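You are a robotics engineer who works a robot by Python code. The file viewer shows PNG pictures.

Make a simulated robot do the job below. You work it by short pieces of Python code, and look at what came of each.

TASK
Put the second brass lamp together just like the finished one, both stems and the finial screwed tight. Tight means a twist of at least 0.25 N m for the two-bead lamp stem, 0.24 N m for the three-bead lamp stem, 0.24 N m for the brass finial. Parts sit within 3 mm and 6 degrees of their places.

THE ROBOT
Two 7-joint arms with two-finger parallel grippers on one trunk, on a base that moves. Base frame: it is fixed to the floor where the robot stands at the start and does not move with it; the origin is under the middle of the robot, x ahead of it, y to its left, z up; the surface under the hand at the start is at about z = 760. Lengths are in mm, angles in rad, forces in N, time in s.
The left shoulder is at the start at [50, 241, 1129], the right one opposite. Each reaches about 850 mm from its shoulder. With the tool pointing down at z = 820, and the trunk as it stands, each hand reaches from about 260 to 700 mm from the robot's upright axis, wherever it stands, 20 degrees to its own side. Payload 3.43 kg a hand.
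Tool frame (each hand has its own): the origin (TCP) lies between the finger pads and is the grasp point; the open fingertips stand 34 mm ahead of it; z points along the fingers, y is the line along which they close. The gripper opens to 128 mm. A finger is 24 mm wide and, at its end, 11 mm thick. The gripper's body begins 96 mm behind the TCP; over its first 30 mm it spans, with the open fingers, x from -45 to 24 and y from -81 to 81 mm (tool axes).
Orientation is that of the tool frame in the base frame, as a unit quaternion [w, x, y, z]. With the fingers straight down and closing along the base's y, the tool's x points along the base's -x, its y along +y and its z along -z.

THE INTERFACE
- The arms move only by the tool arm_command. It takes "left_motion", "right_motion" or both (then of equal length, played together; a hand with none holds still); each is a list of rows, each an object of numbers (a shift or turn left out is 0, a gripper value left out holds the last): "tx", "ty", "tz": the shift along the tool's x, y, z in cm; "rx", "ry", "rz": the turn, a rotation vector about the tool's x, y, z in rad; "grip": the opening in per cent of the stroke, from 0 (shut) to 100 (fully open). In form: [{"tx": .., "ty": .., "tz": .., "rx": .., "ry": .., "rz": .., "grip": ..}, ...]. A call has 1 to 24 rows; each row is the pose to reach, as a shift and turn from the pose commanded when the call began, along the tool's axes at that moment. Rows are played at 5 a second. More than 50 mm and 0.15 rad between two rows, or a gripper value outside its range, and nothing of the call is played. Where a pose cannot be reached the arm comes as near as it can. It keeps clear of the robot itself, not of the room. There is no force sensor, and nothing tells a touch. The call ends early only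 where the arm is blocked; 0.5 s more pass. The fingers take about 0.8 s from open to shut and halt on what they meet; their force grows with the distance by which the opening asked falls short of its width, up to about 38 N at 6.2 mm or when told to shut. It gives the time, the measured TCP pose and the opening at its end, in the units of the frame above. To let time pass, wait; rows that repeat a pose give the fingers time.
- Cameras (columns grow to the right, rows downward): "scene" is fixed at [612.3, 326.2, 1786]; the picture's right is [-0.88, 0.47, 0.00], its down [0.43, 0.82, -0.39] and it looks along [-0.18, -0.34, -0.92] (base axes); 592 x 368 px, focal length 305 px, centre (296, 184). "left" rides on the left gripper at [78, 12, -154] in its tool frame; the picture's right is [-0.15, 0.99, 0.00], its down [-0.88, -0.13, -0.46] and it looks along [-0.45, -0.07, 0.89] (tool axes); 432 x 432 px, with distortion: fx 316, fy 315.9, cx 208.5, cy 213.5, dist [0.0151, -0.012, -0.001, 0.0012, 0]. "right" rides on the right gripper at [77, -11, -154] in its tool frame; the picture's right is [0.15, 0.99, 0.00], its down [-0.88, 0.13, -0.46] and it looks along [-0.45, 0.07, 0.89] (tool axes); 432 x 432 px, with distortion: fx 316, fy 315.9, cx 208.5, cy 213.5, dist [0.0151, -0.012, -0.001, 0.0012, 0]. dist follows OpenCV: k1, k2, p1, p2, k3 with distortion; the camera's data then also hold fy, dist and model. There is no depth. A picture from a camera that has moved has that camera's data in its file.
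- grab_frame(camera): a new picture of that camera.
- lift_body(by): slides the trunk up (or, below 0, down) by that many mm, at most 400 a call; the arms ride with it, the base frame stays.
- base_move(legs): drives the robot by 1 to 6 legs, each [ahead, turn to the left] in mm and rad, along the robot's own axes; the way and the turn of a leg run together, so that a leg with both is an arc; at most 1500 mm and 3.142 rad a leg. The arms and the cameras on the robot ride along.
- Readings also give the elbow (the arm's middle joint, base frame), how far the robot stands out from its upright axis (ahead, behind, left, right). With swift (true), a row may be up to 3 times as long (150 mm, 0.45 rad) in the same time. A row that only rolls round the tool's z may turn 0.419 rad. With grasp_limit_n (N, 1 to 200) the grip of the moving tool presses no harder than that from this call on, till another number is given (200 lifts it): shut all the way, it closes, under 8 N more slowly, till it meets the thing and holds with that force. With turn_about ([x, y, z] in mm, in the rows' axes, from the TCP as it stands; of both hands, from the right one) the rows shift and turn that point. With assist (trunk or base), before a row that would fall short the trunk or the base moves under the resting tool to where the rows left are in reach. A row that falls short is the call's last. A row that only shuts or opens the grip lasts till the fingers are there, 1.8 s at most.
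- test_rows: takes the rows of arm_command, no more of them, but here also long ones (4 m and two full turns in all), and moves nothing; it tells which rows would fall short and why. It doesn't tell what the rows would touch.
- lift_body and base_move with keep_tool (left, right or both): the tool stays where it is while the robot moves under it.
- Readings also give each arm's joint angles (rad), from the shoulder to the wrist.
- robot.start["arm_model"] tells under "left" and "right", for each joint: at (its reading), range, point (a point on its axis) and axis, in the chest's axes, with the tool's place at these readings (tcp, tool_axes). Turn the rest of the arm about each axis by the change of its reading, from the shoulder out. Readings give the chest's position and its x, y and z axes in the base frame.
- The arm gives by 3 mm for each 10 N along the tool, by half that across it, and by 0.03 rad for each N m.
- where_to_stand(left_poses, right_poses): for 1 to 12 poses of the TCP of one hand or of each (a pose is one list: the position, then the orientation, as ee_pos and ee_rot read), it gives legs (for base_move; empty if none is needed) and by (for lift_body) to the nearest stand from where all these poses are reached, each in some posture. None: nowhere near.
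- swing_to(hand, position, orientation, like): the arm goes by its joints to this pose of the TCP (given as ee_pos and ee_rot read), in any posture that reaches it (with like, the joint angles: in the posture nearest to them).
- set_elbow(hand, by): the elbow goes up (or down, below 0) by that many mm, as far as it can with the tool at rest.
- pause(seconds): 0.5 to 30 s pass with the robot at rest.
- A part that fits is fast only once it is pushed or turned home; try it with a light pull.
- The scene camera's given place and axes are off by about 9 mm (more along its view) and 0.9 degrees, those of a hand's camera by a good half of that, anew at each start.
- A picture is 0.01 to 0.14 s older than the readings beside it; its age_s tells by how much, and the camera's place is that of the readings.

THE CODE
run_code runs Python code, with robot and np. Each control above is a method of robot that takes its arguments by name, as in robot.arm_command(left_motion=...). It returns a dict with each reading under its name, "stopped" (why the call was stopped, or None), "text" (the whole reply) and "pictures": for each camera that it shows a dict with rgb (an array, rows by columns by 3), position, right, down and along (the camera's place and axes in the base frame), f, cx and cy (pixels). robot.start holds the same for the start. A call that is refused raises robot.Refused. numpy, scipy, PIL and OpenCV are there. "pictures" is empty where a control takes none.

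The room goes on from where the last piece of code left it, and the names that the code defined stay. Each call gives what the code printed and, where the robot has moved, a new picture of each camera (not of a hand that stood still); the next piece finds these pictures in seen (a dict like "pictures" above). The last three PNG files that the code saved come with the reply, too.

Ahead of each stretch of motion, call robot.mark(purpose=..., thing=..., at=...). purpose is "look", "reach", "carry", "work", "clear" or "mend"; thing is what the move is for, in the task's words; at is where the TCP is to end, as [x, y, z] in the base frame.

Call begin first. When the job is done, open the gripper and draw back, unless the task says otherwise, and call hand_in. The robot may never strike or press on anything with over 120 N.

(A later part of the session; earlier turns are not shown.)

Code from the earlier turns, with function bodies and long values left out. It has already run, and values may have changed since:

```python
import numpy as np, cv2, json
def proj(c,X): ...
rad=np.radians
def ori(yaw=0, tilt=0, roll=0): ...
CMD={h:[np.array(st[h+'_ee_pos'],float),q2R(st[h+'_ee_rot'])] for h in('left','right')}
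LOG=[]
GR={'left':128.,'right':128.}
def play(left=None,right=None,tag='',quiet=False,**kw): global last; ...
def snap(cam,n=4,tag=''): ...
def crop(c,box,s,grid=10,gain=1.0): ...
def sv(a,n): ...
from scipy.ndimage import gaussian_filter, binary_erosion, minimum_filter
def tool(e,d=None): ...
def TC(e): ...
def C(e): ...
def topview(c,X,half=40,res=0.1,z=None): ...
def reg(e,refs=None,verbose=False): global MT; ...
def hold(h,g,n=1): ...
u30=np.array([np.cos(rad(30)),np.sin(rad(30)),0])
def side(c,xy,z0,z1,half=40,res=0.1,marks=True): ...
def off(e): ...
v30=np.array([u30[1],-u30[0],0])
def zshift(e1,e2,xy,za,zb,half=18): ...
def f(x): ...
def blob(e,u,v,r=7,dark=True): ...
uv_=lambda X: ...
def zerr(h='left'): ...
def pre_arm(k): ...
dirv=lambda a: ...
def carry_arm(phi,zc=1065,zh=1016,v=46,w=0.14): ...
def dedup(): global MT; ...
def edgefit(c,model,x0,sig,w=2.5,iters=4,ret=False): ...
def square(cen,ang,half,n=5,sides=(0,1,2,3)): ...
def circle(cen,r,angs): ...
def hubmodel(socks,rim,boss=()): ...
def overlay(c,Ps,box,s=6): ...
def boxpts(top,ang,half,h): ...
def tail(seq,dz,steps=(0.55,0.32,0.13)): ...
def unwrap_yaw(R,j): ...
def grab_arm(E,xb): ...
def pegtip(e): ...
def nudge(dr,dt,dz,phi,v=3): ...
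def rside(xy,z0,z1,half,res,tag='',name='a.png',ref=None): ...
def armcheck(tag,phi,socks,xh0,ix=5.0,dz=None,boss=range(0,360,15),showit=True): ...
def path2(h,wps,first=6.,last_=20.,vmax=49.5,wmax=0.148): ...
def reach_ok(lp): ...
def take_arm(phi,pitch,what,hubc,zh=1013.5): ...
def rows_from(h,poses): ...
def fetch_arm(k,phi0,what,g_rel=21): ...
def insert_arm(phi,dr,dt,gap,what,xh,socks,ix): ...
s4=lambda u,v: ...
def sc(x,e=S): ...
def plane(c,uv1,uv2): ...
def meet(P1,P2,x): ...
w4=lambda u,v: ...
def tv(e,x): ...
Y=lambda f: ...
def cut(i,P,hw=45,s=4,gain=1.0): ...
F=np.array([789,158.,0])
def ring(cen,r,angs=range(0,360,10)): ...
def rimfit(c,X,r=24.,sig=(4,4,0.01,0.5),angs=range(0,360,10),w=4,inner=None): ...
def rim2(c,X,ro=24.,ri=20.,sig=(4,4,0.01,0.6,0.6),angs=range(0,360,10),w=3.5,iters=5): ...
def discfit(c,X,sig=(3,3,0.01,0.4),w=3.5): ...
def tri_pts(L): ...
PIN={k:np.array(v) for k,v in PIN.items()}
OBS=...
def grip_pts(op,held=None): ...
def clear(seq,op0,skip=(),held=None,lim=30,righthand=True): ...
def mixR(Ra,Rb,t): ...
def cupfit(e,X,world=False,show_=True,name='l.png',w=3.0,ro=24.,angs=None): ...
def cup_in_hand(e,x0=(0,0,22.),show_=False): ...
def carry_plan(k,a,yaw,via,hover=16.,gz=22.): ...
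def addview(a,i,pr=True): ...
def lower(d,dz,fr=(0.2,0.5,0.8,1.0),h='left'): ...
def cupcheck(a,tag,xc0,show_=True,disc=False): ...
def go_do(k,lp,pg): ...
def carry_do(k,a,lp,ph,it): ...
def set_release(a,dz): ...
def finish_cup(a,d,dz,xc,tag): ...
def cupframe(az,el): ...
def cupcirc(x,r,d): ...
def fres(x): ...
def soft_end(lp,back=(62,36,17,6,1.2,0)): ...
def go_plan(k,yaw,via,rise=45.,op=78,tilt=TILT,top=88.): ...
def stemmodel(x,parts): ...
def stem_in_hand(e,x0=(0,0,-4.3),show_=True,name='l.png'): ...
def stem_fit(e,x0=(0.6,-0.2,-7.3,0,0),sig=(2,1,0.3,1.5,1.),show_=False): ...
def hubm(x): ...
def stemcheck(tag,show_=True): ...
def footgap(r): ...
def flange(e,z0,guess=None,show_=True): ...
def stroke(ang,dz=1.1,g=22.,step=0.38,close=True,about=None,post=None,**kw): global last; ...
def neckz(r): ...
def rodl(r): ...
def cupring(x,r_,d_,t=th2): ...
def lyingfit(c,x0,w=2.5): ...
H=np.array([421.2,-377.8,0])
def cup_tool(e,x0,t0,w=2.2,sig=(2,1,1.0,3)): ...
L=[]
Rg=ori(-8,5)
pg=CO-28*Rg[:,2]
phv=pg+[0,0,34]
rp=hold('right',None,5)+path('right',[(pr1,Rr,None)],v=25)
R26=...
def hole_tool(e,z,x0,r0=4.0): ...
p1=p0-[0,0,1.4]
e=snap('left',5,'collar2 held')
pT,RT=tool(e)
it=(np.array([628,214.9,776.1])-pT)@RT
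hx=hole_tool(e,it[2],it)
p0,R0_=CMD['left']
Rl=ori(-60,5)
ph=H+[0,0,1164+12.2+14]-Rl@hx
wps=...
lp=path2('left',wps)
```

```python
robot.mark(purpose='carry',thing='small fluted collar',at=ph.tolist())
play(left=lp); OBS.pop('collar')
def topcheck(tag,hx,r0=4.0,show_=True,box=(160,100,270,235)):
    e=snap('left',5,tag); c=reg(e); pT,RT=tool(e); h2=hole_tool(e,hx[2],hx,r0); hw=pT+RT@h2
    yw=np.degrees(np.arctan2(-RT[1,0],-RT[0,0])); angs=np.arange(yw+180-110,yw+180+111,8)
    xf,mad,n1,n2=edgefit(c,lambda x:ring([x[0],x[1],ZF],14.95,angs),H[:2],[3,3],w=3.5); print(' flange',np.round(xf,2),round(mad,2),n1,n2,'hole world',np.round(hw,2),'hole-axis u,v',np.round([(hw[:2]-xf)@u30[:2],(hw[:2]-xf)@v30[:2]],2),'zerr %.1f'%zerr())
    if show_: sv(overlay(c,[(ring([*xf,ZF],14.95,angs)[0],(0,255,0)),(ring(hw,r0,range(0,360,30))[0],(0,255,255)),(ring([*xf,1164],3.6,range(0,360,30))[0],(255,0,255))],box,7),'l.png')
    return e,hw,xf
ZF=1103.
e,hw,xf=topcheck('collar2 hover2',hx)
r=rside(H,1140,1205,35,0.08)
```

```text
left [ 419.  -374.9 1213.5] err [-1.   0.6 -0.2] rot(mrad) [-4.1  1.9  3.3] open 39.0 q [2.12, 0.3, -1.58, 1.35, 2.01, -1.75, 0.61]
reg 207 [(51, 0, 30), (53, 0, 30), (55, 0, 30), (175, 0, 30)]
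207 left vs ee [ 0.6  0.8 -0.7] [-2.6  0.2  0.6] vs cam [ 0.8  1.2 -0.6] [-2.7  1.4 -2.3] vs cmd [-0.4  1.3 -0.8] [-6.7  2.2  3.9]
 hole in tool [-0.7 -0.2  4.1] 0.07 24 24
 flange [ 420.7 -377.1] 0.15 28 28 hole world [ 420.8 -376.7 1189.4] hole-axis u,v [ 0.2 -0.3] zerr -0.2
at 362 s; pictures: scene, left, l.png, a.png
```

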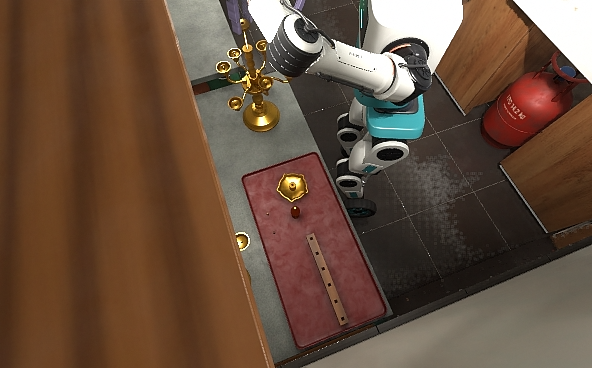

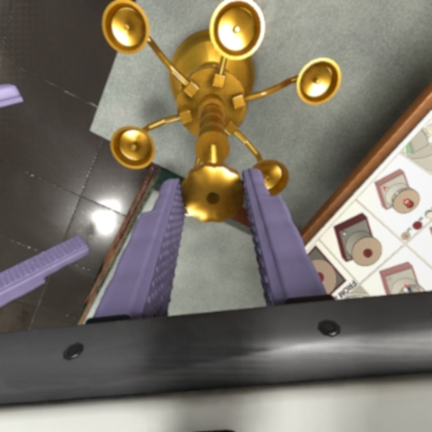

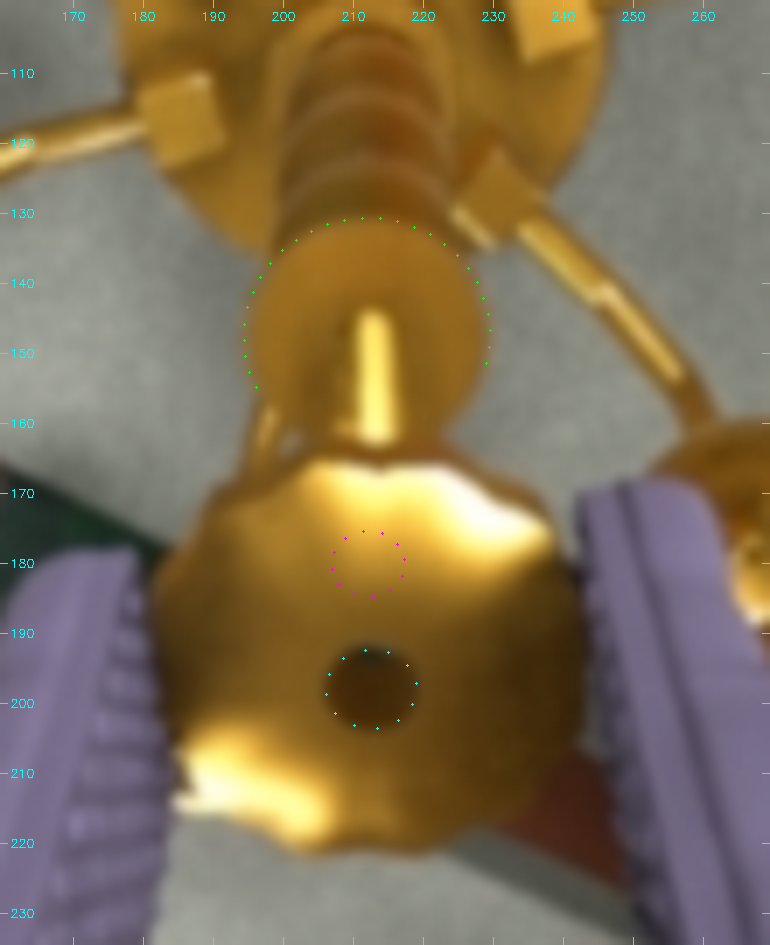

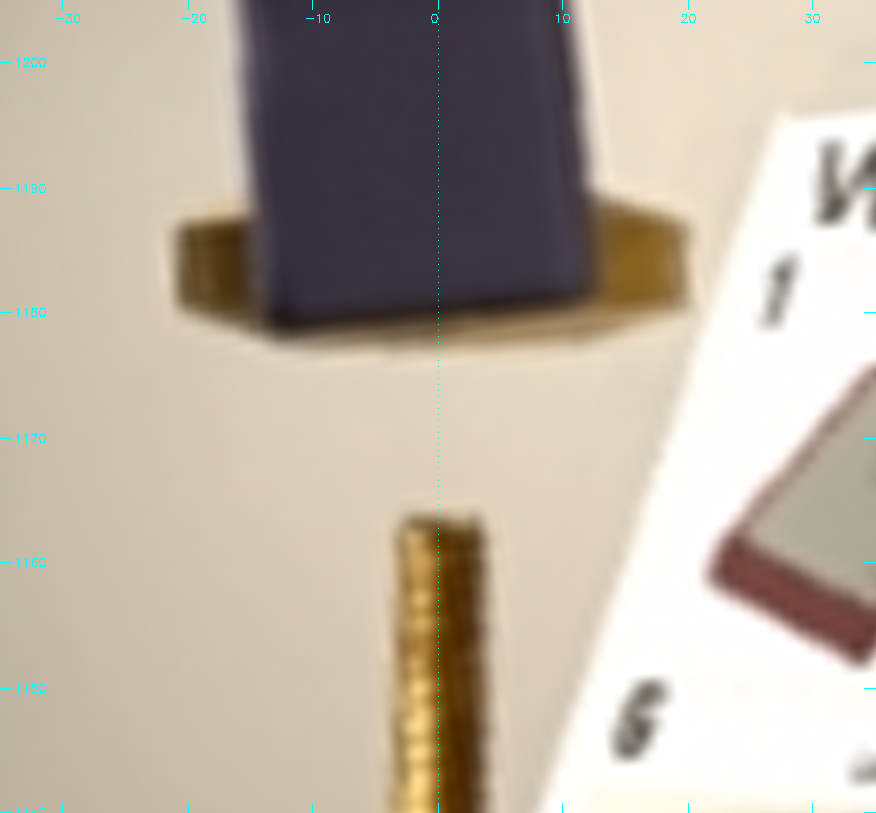

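```python
robot.mark(purpose='carry',thing='small fluted collar',at=(CMD['left'][0]-[0,0,74.5]).tolist())
lower((0.2,-0.65),12.3,fr=(0.25,0.6,0.88,1.0))
e,hw,xf=topcheck('collar2 near',hx,show_=False)
r=rside(H,1145,1185,30,0.06)
def wid(r,za,zb,half=30,thr=None):
    im,ls,zs,rt=side(C(r),H,za,zb,half,0.05,False); g=im.astype(float).mean(0); sat=(g[:,0]-g[:,2])/(g.sum(1)+20); d=np.gradient(gaussian_filter(g[:,2],3))
    return ls,d
def centre(r,za,zb,rad_,w=2.5):
    ls,d=wid(r,za,zb,rad_+w+3); a=np.abs(ls+rad_)<w; b=np.abs(ls-rad_)<w
    la=ls[a][np.argmin(d[a])]; lb=ls[b][np.argmax(d[b])]; return round(float(la+lb)/2,2),round(float(lb-la),1)
print('stud',centre(r,1150,1161,3.6),'collar',centre(r,1170,1174,20.4))
```

```text
left [ 419.9 -376.5 1202.3] err [-0.3 -0.4  0.9] rot(mrad) [-2.4  0.9  3.4] open 39.0 q [2.1, 0.31, -1.59, 1.38, 2.0, -1.73, 0.62]
reg 209 [(207, 0, 30), (51, 0, 30), (53, 0, 30), (55, 0, 30)]
209 left vs ee [ 0.2  0.1 -1.5] [-0.8  1.7  1.3] vs cam [ 0.4 -1.9 -1.5] [-1.5 -0.4 -1.6] vs cmd [-0.1 -0.3 -0.6] [-3.2  2.7  4.6]
 hole in tool [-0.7 -0.2  4. ] 0.1 21 24
 flange [ 420.6 -378. ] 0.16 28 28 hole world [ 421.3 -379.  1177.3] hole-axis u,v [0.1 1.2] zerr 0.9
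stud (0.18, 6.9) collar (0.83, 40.8)
at 363 s; pictures: scene, left, a.png
```

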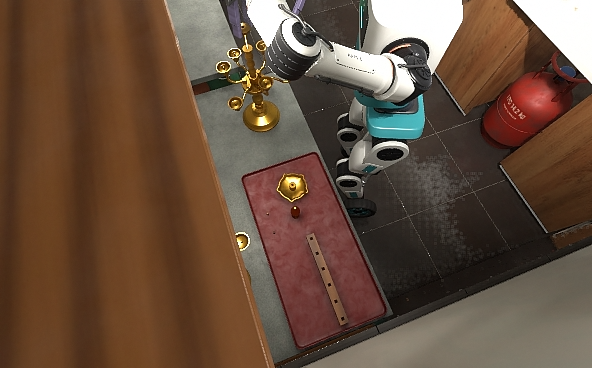

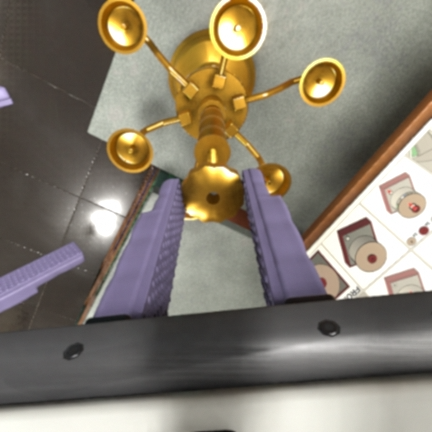

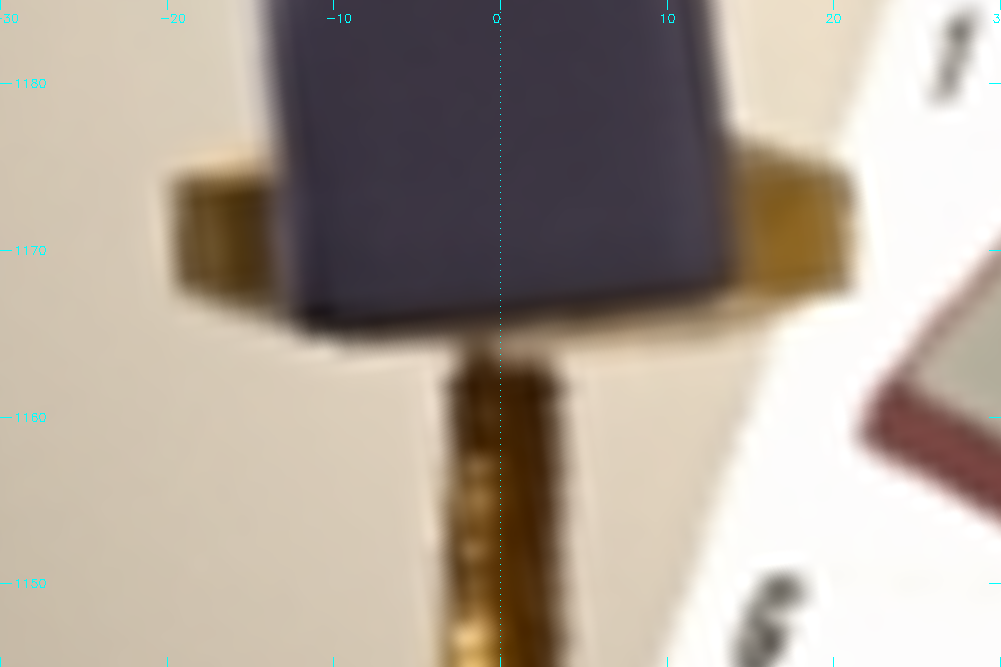

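```python
lower(0.4*dirv(120)[:2],6.0,fr=(0.2,0.55,0.85,1.0))
r=rside(H,1140,1185,30,0.06); print('zerr',zerr(),'stud',centre(r,1145,1155,3.6),'collar',centre(r,1163.5,1167.5,20.4))
e=snap('left',4,'collar2 on'); sv(crop(e,(170,150,255,235),7),'l.png')
```

```text
left [ 420.6 -376.2 1194.2] err [ 0.6 -0.4 -1.2] rot(mrad) [-2.4  1.   5.1] open 39.0 q [2.09, 0.32, -1.59, 1.4, 1.99, -1.72, 0.63]
zerr -1.1552209015642347 stud (0.35, 7.1) collar (0.78, 40.8)
at 364 s; pictures: scene, left, a.png, l.png
```

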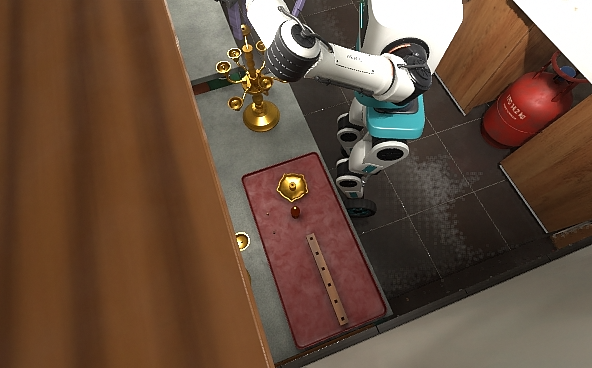

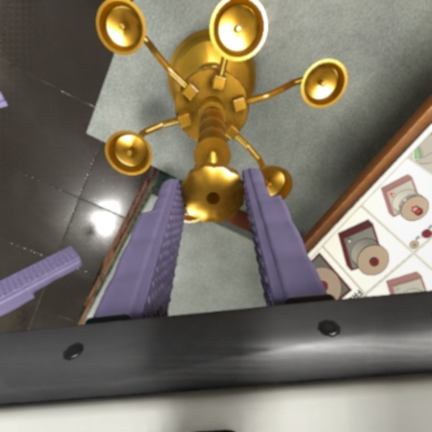

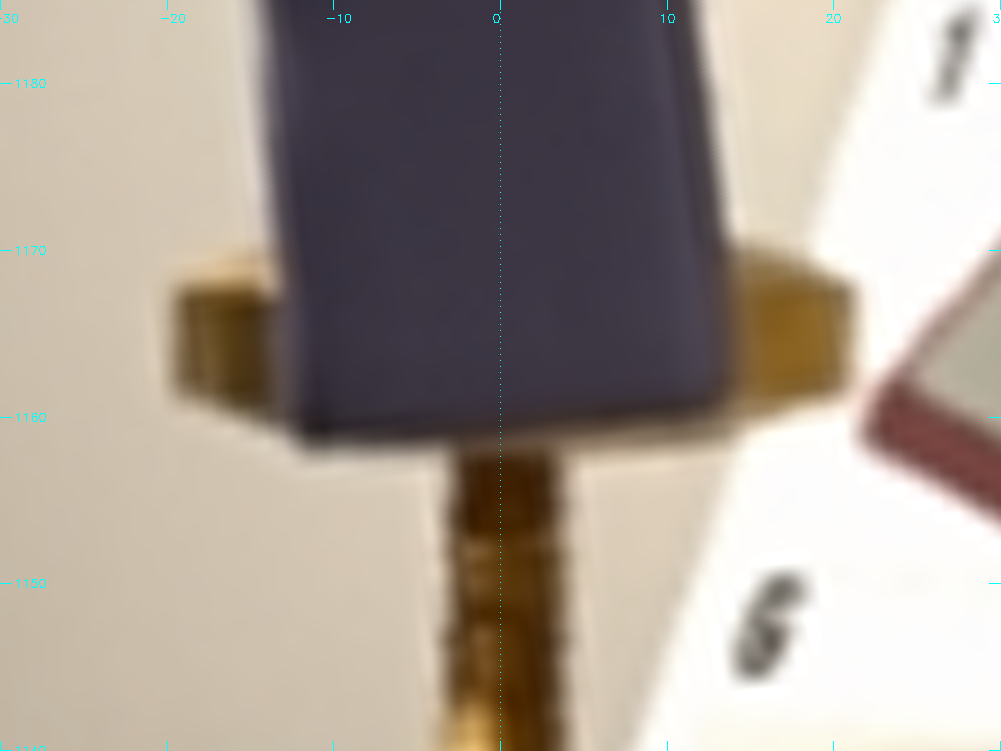

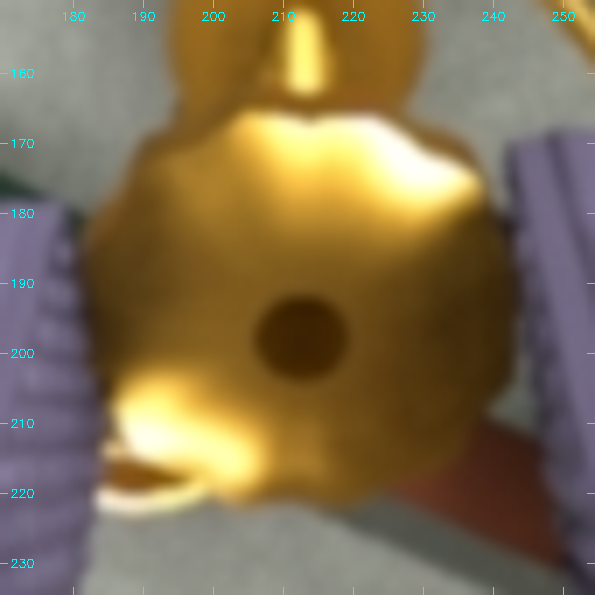

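```python
lower(0.3*dirv(120)[:2],55.2,fr=(0.08,0.24,0.44,0.64,0.82,0.94,0.99,1.0))
r=rside(H,1085,1175,35,0.09); print('zerr',zerr(),'stud',centre(r,1150,1160,3.6))
e=snap('left',4,'collar2 home'); c=reg(e); pT,RT=tool(e); print('collar top',pT+RT@hx)
```

```text
left [ 419.9 -375.4 1139.9] err [ 0.   0.1 -0.3] rot(mrad) [-2.4  1.   5.1] open 39.0 q [2.02, 0.36, -1.64, 1.52, 1.94, -1.61, 0.67]
zerr -0.2552209015641438 stud (0.68, 10.8)
reg 214 [(209, 0, 30), (207, 0, 30), (51, 0, 30), (53, 0, 30)]
214 left vs ee [-0.7 -0.4  0.7] [-0.   0.3 -0.3] vs cam [-0.3  0.6  0.3] [ 0.8 -0.4 -0.3] vs cmd [-0.7 -0.3  0.4] [-2.5  1.2  4.8]
collar top [ 420.3 -378.2 1117.1]
at 366 s; pictures: scene, left, a.png
```

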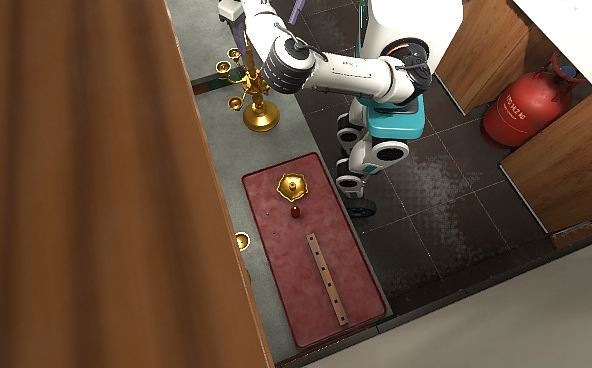

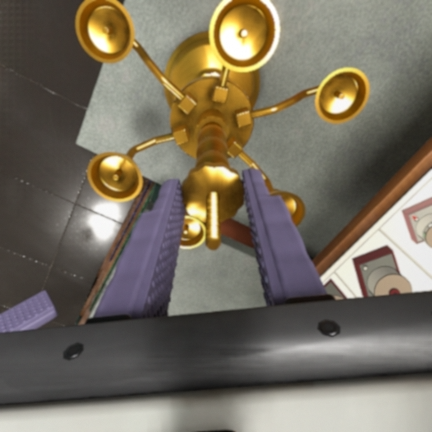

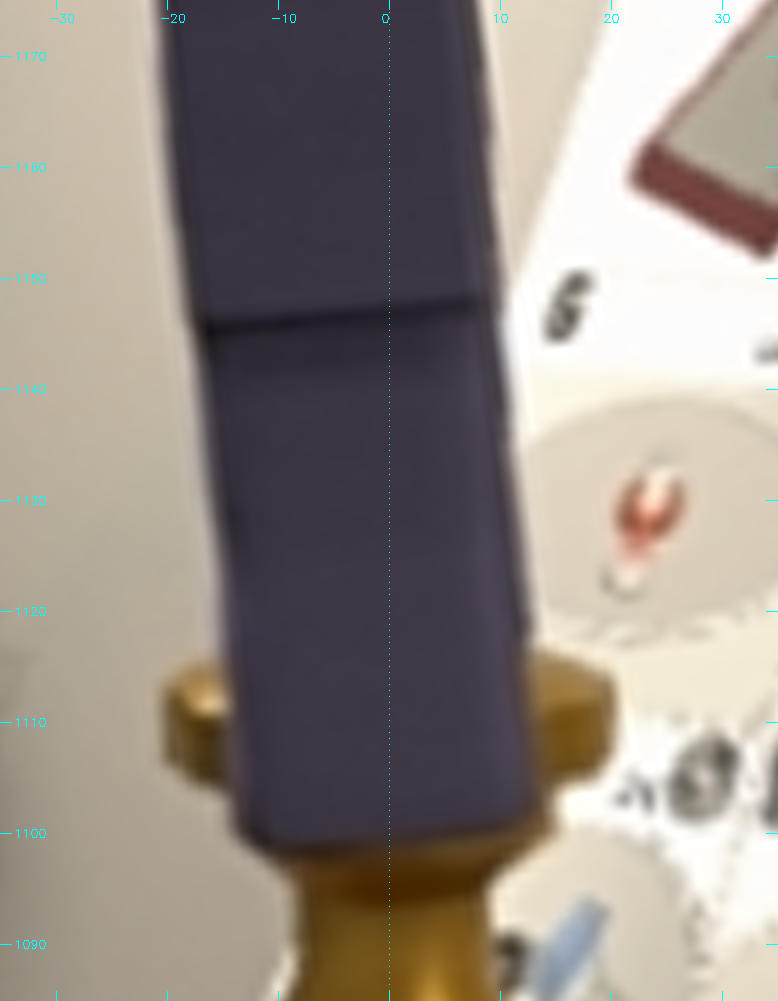

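```python
out=[]
for x in LOG:
    if x['cam']=='scene': continue
    c=C(x); P=F+[0,0,1140]; d=P-c['position']
    if d@c['along']<=0.5*np.linalg.norm(d): continue
    uv=proj(c,P[None])[0]
    if 10<uv[0]<422 and 10<uv[1]<310: out.append((x['id'],x['cam'][0],round(np.linalg.norm(d)),round(np.degrees(np.arcsin(-d[2]/np.linalg.norm(d))))))
print(out)
DI=np.array([452.9,-40.9,0])
sv(np.vstack([side(C(R26),F,1095,1240,80,0.2),side(C(LOG[202]),DI,750,815,80,0.2)]),'a.png')
i=[x['id'] for x in LOG if x['tag']=='cup b pre'][0]; j=[x['id'] for x in LOG if x['tag']=='cup c pre'][0]
sv(np.hstack([crop(LOG[i],(0,0,180,160),3),topview(C(LOG[9]),[452.9,-40.9,786],72,0.3)[:480]]),'b.png')
```

```text
[(3, 'l', 446, -6), (204, 'r', 959, 2), (208, 'r', 959, 2), (210, 'r', 959, 2), (211, 'r', 959, 2), (213, 'r', 959, 2)]
at 366 s; pictures: a.png, b.png
```

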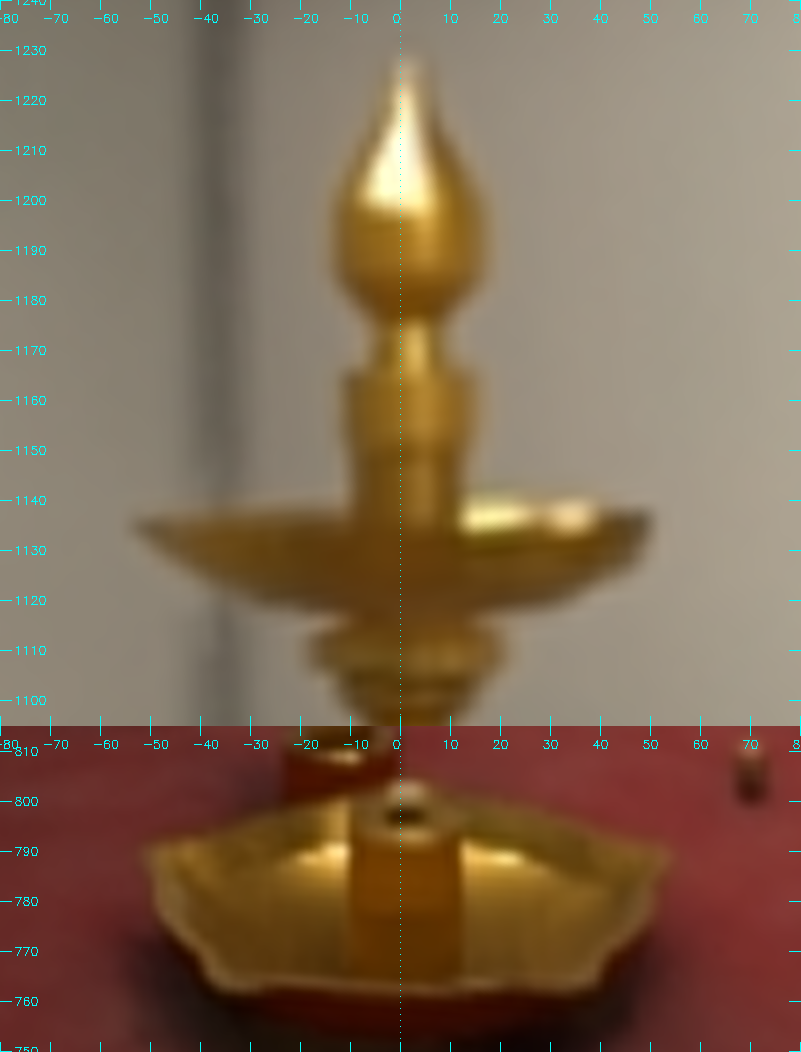

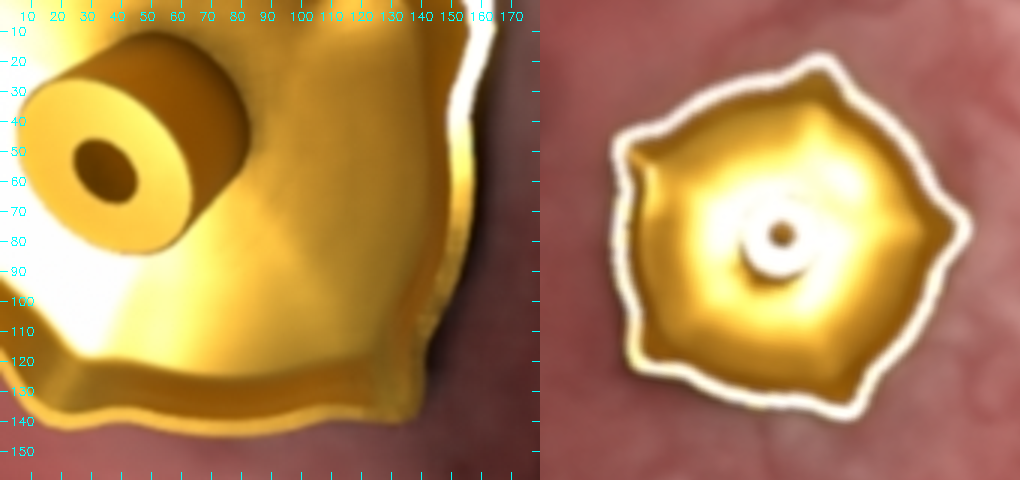

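```python
c3=C(LOG[3]); print(c3['position'])
def dishrim(cen,ph,R0=48.8,Rs=57.,wd=8.5,a=np.arange(0,360,4.)):
    f=lambda a:R0+(Rs-R0)*np.exp(-0.5*(((a-ph+36)%72-36)/wd*1.45)**2)
    P=np.array(cen)+f(a)[:,None]*np.c_[np.cos(rad(a)),np.sin(rad(a)),0*a]; b=a+0.2; Q=np.array(cen)+f(b)[:,None]*np.c_[np.cos(rad(b)),np.sin(rad(b)),0*b]
    T=Q-P; return P,T/np.linalg.norm(T,axis=1)[:,None]
ims=[]
for i in (9,168,172):
    cc=C(LOG[i]); x,mad,n1,n2=edgefit(cc,lambda x:dishrim([x[0],x[1],783.5],x[2],x[3],x[4]),[452.9,-40.9,-15,48.8,57],[3,3,6,1,1],w=1.6,iters=6); print(i,np.round(x,1),round(mad,2),n1,n2)
    u,v=np.round(proj(cc,np.array([[452.9,-40.9,783.]]))[0]).astype(int); ims.append(overlay(cc,[(dishrim([x[0],x[1],783.5],x[2],x[3],x[4])[0],(0,255,255))],(u-50,v-50,u+50,v+50),4))
sv(np.hstack(ims),'b.png')
sv(side(c3,F,1095,1175,70,0.12),'a.png')
L=[]
for i,z in ((9,798),(125,798),(165,798),(168,798)):
    if LOG[i]['cam']!='left': continue
    cc=C(LOG[i]); u,v=proj(cc,np.array([[452.9,-40.9,798.]]))[0]
    if not(12<u<420 and 12<v<300): continue
    x,mad,n1,n2=edgefit(cc,lambda x:ring([x[0],x[1],798],x[2],range(0,360,20)),[452.9,-40.9,4.],[3,3,.5],w=5 if i==125 else 2); print(i,np.round(x,1),round(mad,2),n1); L.append((cc,np.array([x[0],x[1],798])))
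print(tri_pts(L))
```

```text
[ 346.   145.6 1093.3]
9 [453.1 -40.8 -13.7  50.6  58.5] 0.11 90 90
168 [453.1 -41.2 -14.   50.8  58.3] 0.11 83 90
172 [453.  -41.5 -13.9  50.6  58.1] 0.1 75 90
9 [453.1 -40.7   3.6] 0.07 18
125 [453.5 -39.2   4.2] 0.05 18
168 [453.2 -41.6   3.4] 0.02 18
(array([453.3, -40.4, 796.4]), array([0.4, 0.3, 0.2]))
at 366 s; pictures: b.png, a.png
```

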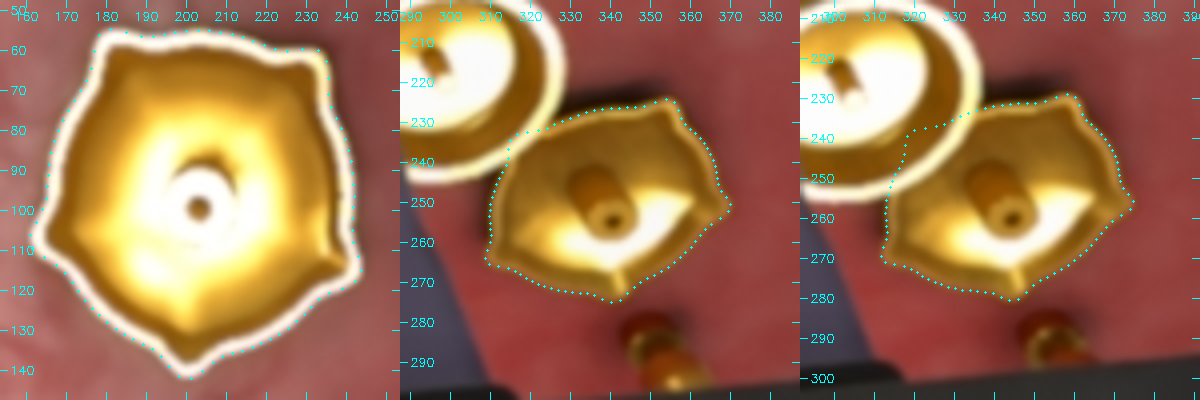

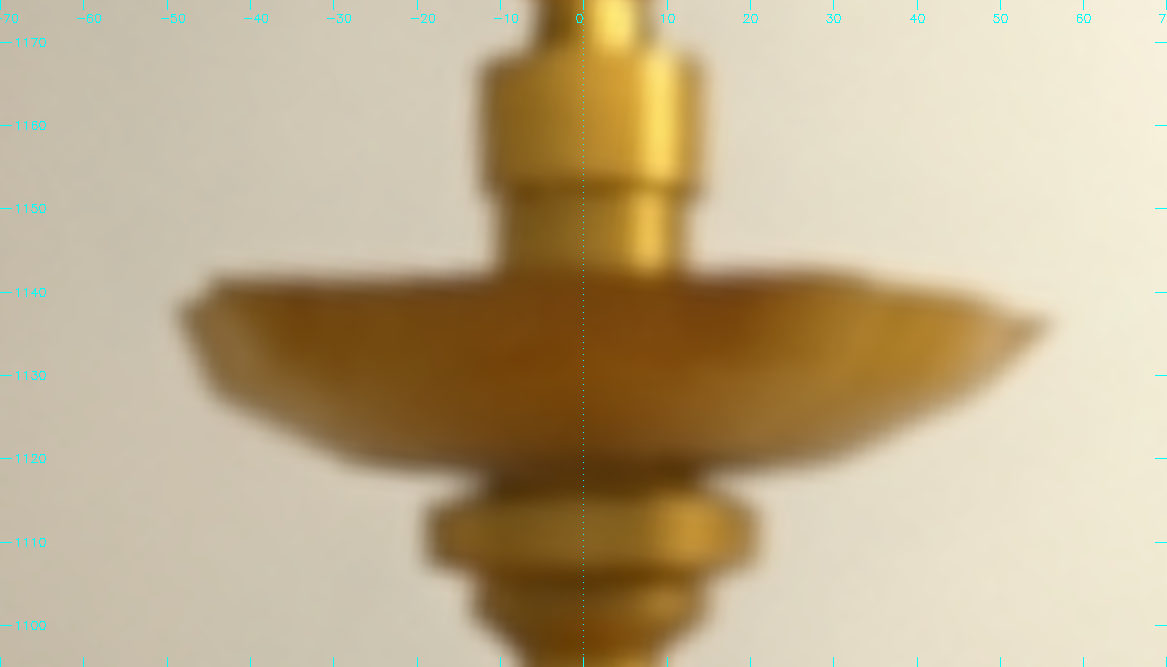

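```python
DI=np.array([453.2,-40.8,0]); OBS['dish']=(453.2,-40.8,59,764,784); OBS['boss']=(453.2,-40.8,11.5,764,798); OBS['collar2']=(H[0],H[1],20.5,1103,1116)
p0,R0_=CMD['left']; Rg=ori(-42,5); pg=DI+[0,0,797.3]-14.5*Rg[:,2]; phv=pg+[0,0,38]
GR['left']=58
wps=[(p0+38*dirv(120)+[0,0,6],R0_,58),(np.array([420,-215,1110.]),mixR(R0_,Rg,0.4),48),(np.array([448,-60,940.]),Rg,42),(phv+[0,0,22],Rg,42),(phv,Rg,42)]
lp=path2('left',wps); clear(lp,58,lim=40); ok=reach_ok(lp+[(pg,Rg,42)]); GR['left']=33
for x in lp: print(np.round(x[0]),end='')
if ok:
    robot.mark(purpose='clear',thing='small fluted collar',at=(p0+38*dirv(120)).tolist())
    play(left=hold('left',58))
    robot.mark(purpose='reach',thing='lamp dish',at=pg.tolist())
    play(left=lp)
    e=snap('left',5,'dish hover'); c=reg(e); pT,RT=tool(e)
    xo,mad,n1,n2=edgefit(c,lambda x:ring([x[0],x[1],797.3],x[2],range(0,360,20)),[453.2,-40.8,4.0],[3,3,.4],w=3.5); print(np.round(xo,1),round(mad,2),n1)
    L.append((c,np.array([xo[0],xo[1],797.3]))); print(tri_pts(L))
    xr,mad,n1,n2=edgefit(c,lambda x:dishrim([x[0],x[1],x[3]],x[2],50.4,58.2),[452.9,-40.9,-14,783.5],[3,3,4,2],w=3,iters=6); print(np.round(xr,1),round(mad,2),n1,n2)
    print('move',np.array([xo[0],xo[1],797.3])-14.5*RT[:,2]-pT)
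    sv(overlay(c,[(ring([xo[0],xo[1],797.3],xo[2],range(0,360,20))[0],(0,255,255)),(dishrim([xr[0],xr[1],xr[3]],xr[2],50.4,58.2)[0],(0,255,0))],(120,80,310,260),5),'l.png')
    r=rside(H,1085,1175,35,0.09)
```

```text
rows 14 gaps {'dish': (31, 13), 'stem3': (14, 0), 'stud3': (23, 1), 'boss': (21, 13), 'collar2': (7, 1)}
[ 416. -371. 1142.][ 405. -356. 1145.][ 403. -308. 1142.][ 411. -261. 1129.][ 420. -217. 1111.][ 427. -175. 1085.][ 433. -139. 1053.][ 439. -107. 1017.][444. -79. 977.][449. -57. 933.][452. -41. 887.][452. -40. 863.][452. -40. 853.][452. -40. 850.]left [ 418.9 -375.7 1140.4] err [-1.  -0.2  0.2] rot(mrad) [-2.2  0.6 -3.8] open 58.1 q [2.02, 0.36, -1.64, 1.52, 1.93, -1.61, 0.67]
left [453.3 -40.4 848.6] err [ 1.  -0.4 -1.1] rot(mrad) [ 2.8 -1.6  2.3] open 41.7 q [1.54, 1.48, -2.01, 2.23, 1.2, -1.14, 0.66]
reg 215 [(9, 0, 15), (9, 1, 10), (5, 0, 15), (5, 1, 5), (2, 0, 5), (2, 1, 11), (60, 0, 15)]
215 left vs ee [ 0.  -0.   0.9] [-2.3 -0.7  2.7] vs cam [0.9 0.6 1.1] [-0.8 -0.7  0.6] vs cmd [ 1.1 -0.5 -0.3] [ 0.5 -2.4  5. ]
[454.  -40.4   4. ] 0.07 18
(array([453.5, -40.5, 796.7]), array([0.4, 0.6, 0.1, 0.6]))
[454.1 -40.5 -13.7 782.9] 0.1 75 90
move [ -0.3   0.9 -37.7]
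at 370 s; pictures: scene, left, l.png, a.png
```

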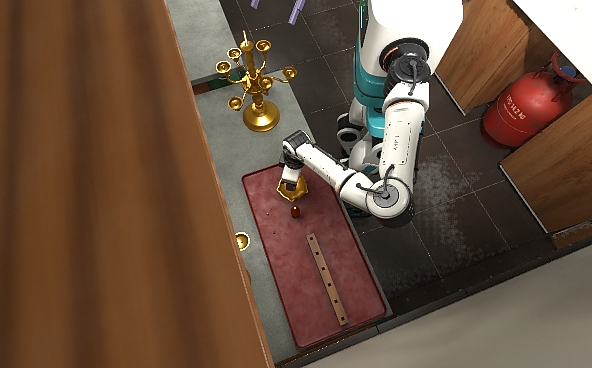

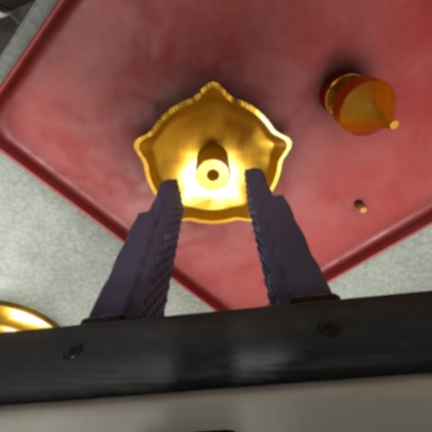

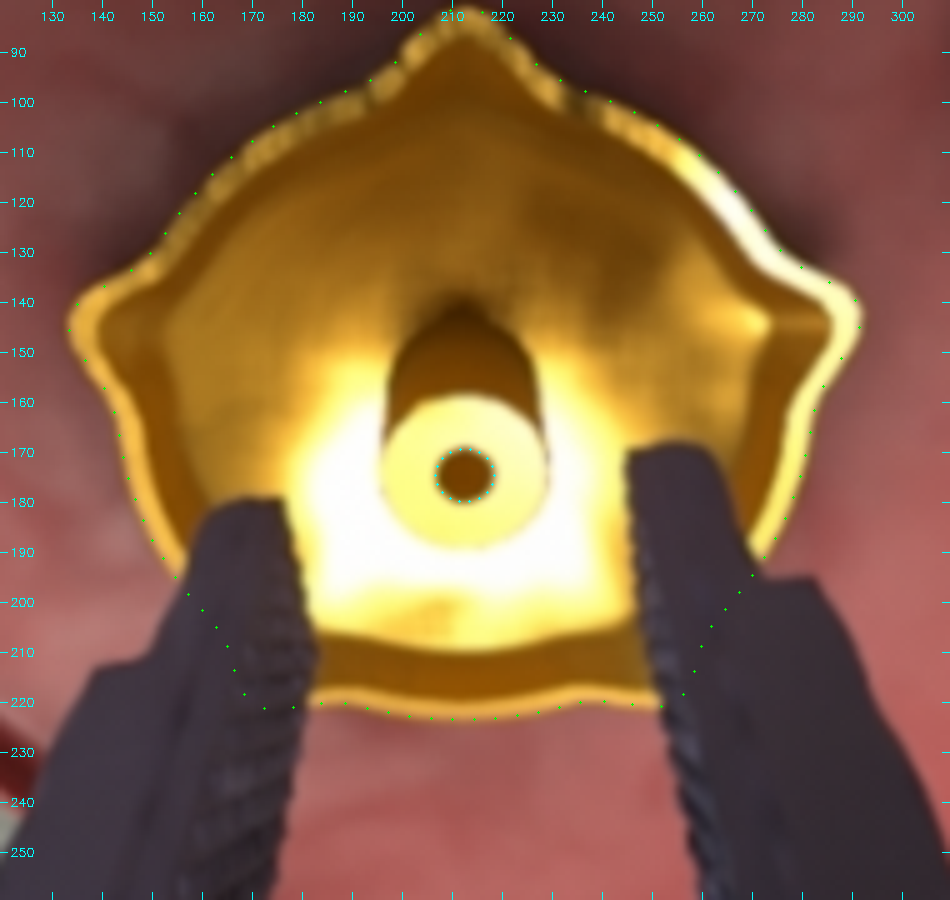

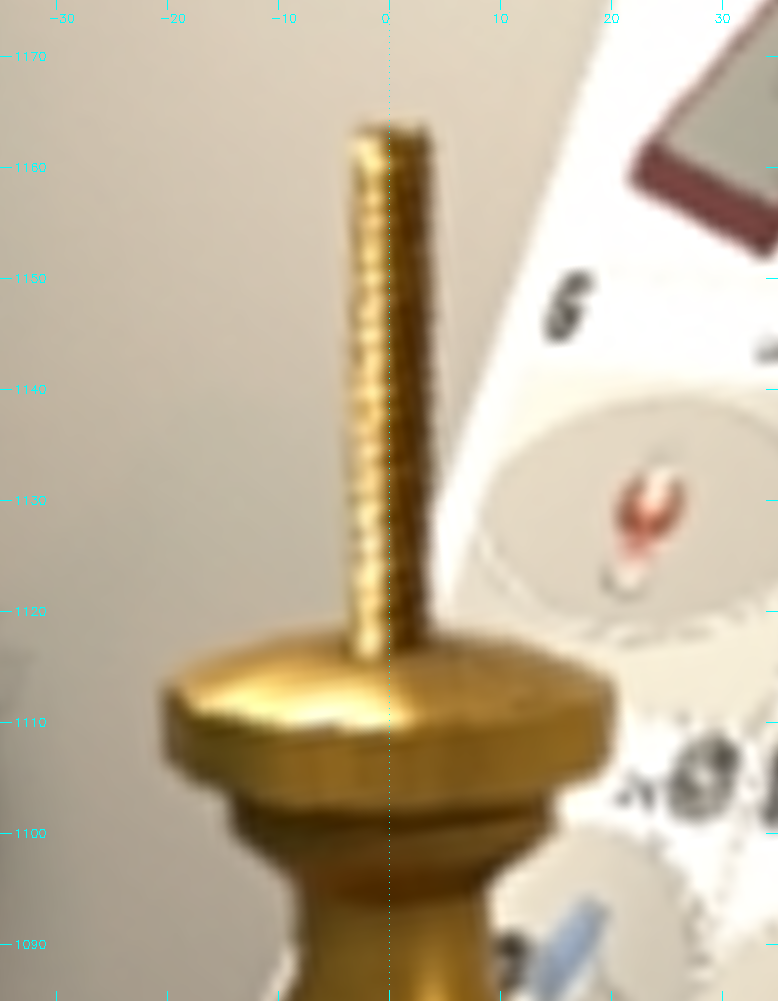

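```python
lower((-0.25,0.7),37.5,fr=(0.2,0.55,0.83,0.96,1.0))
e=snap('left',4,'dish pre'); c=reg(e); pT,RT=tool(e); it=(np.array([454.,-40.4,797.2])-pT)@RT; hx=hole_tool(e,it[2],it); print(it,'lowest',(pT+grip_pts(42)@RT.T)[:,2].min())
if abs(hx[0])<2.5 and abs(hx[1])<2:
    play(left=hold('left',15))
    e=snap('left',5,'dish held'); c=reg(e); pT,RT=tool(e); it=(np.array([454.,-40.4,797.2])-pT)@RT; hx=hole_tool(e,it[2],hx); print(it)
    eD=e
    p0,R0_=CMD['left']; Rl=ori(-60,5); ph=H+[0,0,1164+33.3+13]-Rl@hx; print(ph)
    wps=[(p0+[0,0,42],R0_,None),(np.array([458,-55,960.]),R0_,None),(np.array([455,-130,1130.]),mixR(R0_,Rl,0.5),None),(np.array([435,-270,1240.]),Rl,None),(ph+[1,6,18],Rl,None),(ph,Rl,None)]
    DH=(hx,[(58,-14),(45,-23),(28,-33.3),(10,-33.3)])
    lp=path2('left',wps); clear(lp[1:],23,skip=('dish','boss'),held=DH,lim=45); print(reach_ok(lp),len(lp))
    for x in lp: print(np.round(x[0]),end='')
```

```text
left [452.3 -40.6 810.8] err [ 0.3 -1.3 -1.4] rot(mrad) [ 2.8 -1.6  2.3] open 41.7 q [1.47, 1.41, -2.08, 2.16, 1.12, -1.02, 0.71]
reg 217 [(215, 0, 7), (215, 1, 20), (9, 0, 7), (9, 1, 7), (5, 0, 7), (5, 1, 6), (2, 0, 3), (2, 1, 8)]
217 left vs ee [ 0.5 -0.1  0.7] [-3.1  0.9  3.4] vs cam [-0.5  0.2  1.2] [-2.9 -0.2  0.2] vs cmd [ 0.8 -1.5 -0.8] [-0.3 -0.7  5.6]
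 hole in tool [0.9 0.8 4. ] 0.09 24 24
[ 0.6  1.  14.3] lowest 777.1526092376009
left [452.3 -40.6 810.8] err [ 0.3 -1.3 -1.4] rot(mrad) [ 2.8 -1.6  2.3] open 23.1 q [1.47, 1.41, -2.08, 2.16, 1.12, -1.02, 0.71]
reg 218 [(215, 0, 7), (215, 1, 19), (217, 0, 7), (217, 1, 29), (9, 0, 8), (9, 1, 8), (2, 0, 4), (2, 1, 8)]
218 left vs ee [0.5 0.1 0.4] [-2.6  1.1  2.2] vs cam [-0.4  0.3  0.9] [-2.6 -0.1 -0.8] vs cmd [ 0.8 -1.3 -1. ] [ 0.2 -0.5  4.5]
 hole in tool [ 1.1 -0.2  4. ] 0.1 24 24
[ 0.5  0.9 14. ]
[ 421.3 -377.6 1224.4]
  rows 16 gaps {'finial': (27, 0), 'stud3': (13, 15), 'finial2': (34, 0), 'finial3': (39, 1)}
True 17
[452. -39. 818.][452. -39. 837.][453. -41. 886.][457. -49. 933.][458. -60. 980.][ 458.  -75. 1026.][ 457.  -94. 1070.][ 456. -118. 1113.][ 454. -147. 1152.][ 449. -179. 1188.][ 443. -215. 1219.][ 437. -258. 1239.][ 430. -306. 1241.][ 425. -354. 1242.][ 422. -375. 1237.][ 421. -377. 1228.][ 421. -378. 1224.]
at 372 s; pictures: scene, left
```

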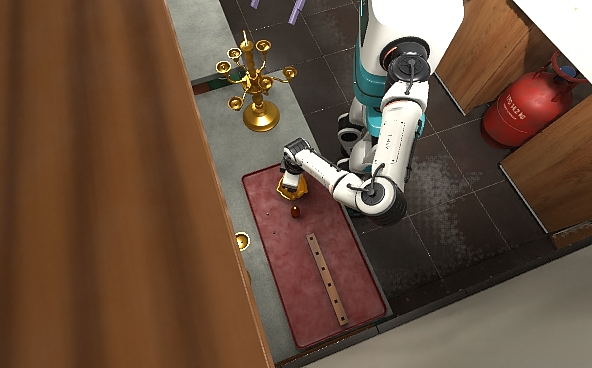

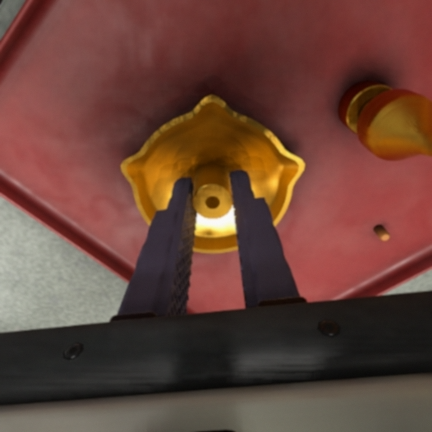

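```python
robot.mark(purpose='carry',thing='lamp dish',at=ph.tolist())
play(left=lp); OBS.pop('dish'); OBS.pop('boss')
# the cups' rims, as seen from here with the collar, serve as a reference for the lamp's axis
CUPW={}
c0=C(LOG[207]); 
for a,z in ((42,989.5),(102,1038.5),(162,989.5),(222,1038.5),(342,1038.5)):
    X=np.array([*(PIN[a][:2]+1.0*dirv(a-3)[:2]),z]); x,mad,n1,n2,P=rim2(c0,X,24,20.6,sig=(3,3,.01,.02,.02),w=2.0); CUPW[a]=x[:3]; print(a,np.round(x[:3],1),round(mad,2),n1)
AX=np.array([420.7,-377.1])
def axis_now(c,use=(42,102,162,222)):
    ds=[]
    for a in use:
        x,mad,n1,n2,P=rim2(c,CUPW[a],24,20.6,sig=(3,3,.01,.02,.02),w=1.6)
        if n1>55 and mad<0.3: ds.append(x[:2]-CUPW[a][:2])
    print(' cup shifts',np.round(ds,1).tolist()); return AX+np.mean(ds,0)
def dishcheck(tag,show_=True):
    e=snap('left',5,tag); c=reg(e); pT,RT=tool(e); h2=hole_tool(e,hx[2],hx); hw=pT+RT@h2; ax=axis_now(c)
    xr,mad,n1,n2=edgefit(c,lambda x:dishrim([x[0],x[1],hw[2]-14.3],x[2],50.4,58.2),[hw[0],hw[1],-32],[2,2,4],w=2.5,iters=5)
    print(' hole',np.round(hw,1),'rim centre',np.round(xr,1),round(mad,2),n1,'axis',np.round(ax,1),'hole-axis u,right',np.round([(hw[:2]-ax)@u30[:2],(hw[:2]-ax)@dirv(-60)[:2]],2),'rim-axis',np.round([(xr[:2]-ax)@u30[:2],(xr[:2]-ax)@dirv(-60)[:2]],2),'zerr %.1f'%zerr())
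    return e
e=dishcheck('dish hover2')
r=rside(H,1140,1215,65,0.13); print('stud',centre(r,1150,1161,3.6))
```

```text
left [ 422.5 -377.8 1223.9] err [ 1.2 -0.2 -0.5] rot(mrad) [-4.2  2.   5. ] open 23.1 q [2.14, 0.28, -1.59, 1.31, 2.03, -1.76, 0.58]
42 [ 516.3 -303.8  989.5] 0.11 72
102 [ 406.9 -294.  1038.5] 0.35 39
162 [ 308.1 -331.7  989.5] 0.11 69
222 [ 351.4 -431.1 1038.5] 0.2 70
342 [ 500.9 -410.9 1038.5] 0.35 34
reg 219 [(207, 0, 30), (209, 0, 30), (214, 0, 30), (51, 0, 30)]
219 left vs ee [-1.   0.1  0.7] [ 1.6 -1.5 -1.9] vs cam [-0.5 -0.3  0.9] [ 0.5 -0.3 -1.5] vs cmd [ 0.2 -0.1  0.2] [-2.5  0.4  3.1]
 hole in tool [ 1.  -0.1  4.1] 0.03 24 24
 cup shifts [[0.1, -0.5], [-0.7, -0.8]]
 hole [ 421.5 -378.  1210.5] rim centre [ 420.7 -378.2  -32.3] 0.38 53 axis [ 420.4 -377.8] hole-axis u,right [0.8 0.7] rim-axis [0.  0.5] zerr -0.5
stud (0.05, 6.9)
at 376 s; pictures: scene, left, a.png
```

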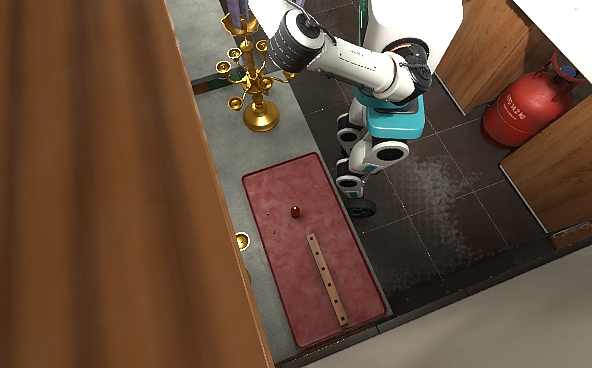

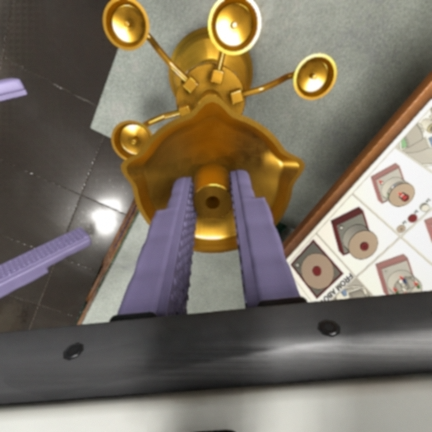

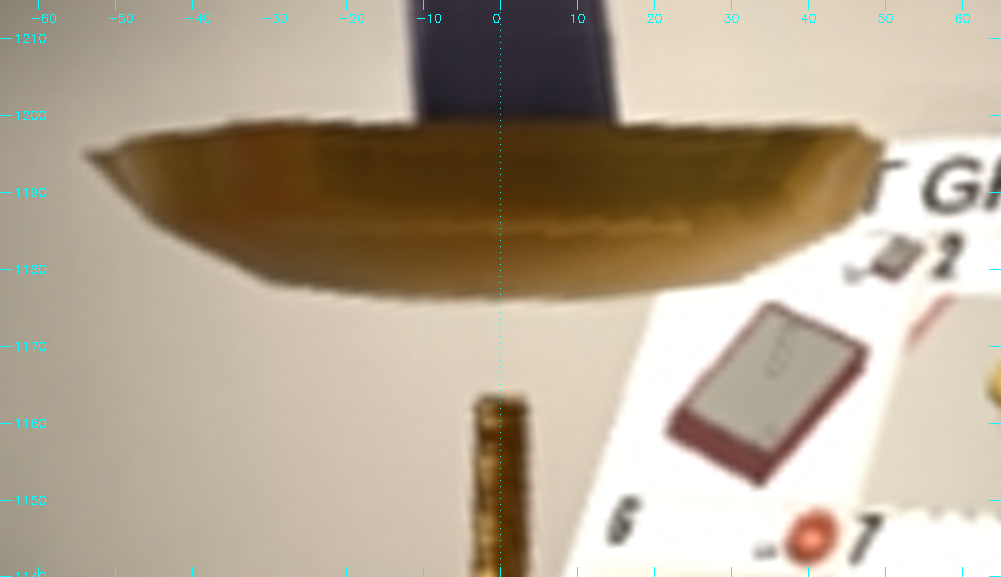

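```python
robot.mark(purpose='carry',thing='lamp dish',at=(CMD['left'][0]-[0,0,61]).tolist())
lower(-0.45*u30[:2]+0.15*dirv(120)[:2],11.0,fr=(0.25,0.6,0.88,1.0))
e=dishcheck('dish near')
r=rside(H,1145,1195,60,0.1); print('stud',centre(r,1150,1161,3.6))
def dishc(r,zb):
    out=[]
    for dz,rr in ((4,34),(5.5,37),(7,40)):
        im,ls,zs,rt=side(C(r),H,zb+dz-0.4,zb+dz+0.4,50,0.05,False); g=gaussian_filter(im.astype(float).mean(0)[:,2],3); out_=[]
        for s in(-1,1):
            m=(s*ls>rr-7)&(s*ls<rr+7); l=ls[m]; v=g[m]; v=v if s>0 else v[::-1]; l=l if s>0 else l[::-1]; t=(v[:20].mean()+v[-20:].mean())/2; out_.append(l[np.argmax(v>t)])
        out.append(round(float(np.mean(out_)),2))
    return out
print('dish',dishc(r,1165.5))
```

```text
left [ 421.9 -377.9 1212.4] err [ 1.1 -0.2 -1. ] rot(mrad) [-4.   1.9  1.5] open 23.1 q [2.12, 0.3, -1.59, 1.34, 2.01, -1.74, 0.6]
reg 221 [(207, 0, 30), (209, 0, 30), (219, 0, 30), (214, 0, 30)]
221 left vs ee [-0.1  0.   0.1] [ 0.8 -0.6  1.8] vs cam [0.5 0.2 0.5] [-1.5 -0.6 -1.5] vs cmd [ 1.  -0.2 -0.8] [-3.2  1.3  3.4]
 hole in tool [ 1.  -0.1  4.1] 0.02 24 24
 cup shifts [[0.2, -0.2], [-0.3, -0.6]]
 hole [ 421.8 -378.2 1198.5] rim centre [ 421.4 -378.7  -31.9] 0.3 55 axis [ 420.6 -377.5] hole-axis u,right [0.6 1.2] rim-axis [-0.   1.4] zerr -1.0
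stud (0.13, 6.8)
dish [-0.98, -2.13, 1.17]
at 377 s; pictures: scene, left, a.png
```

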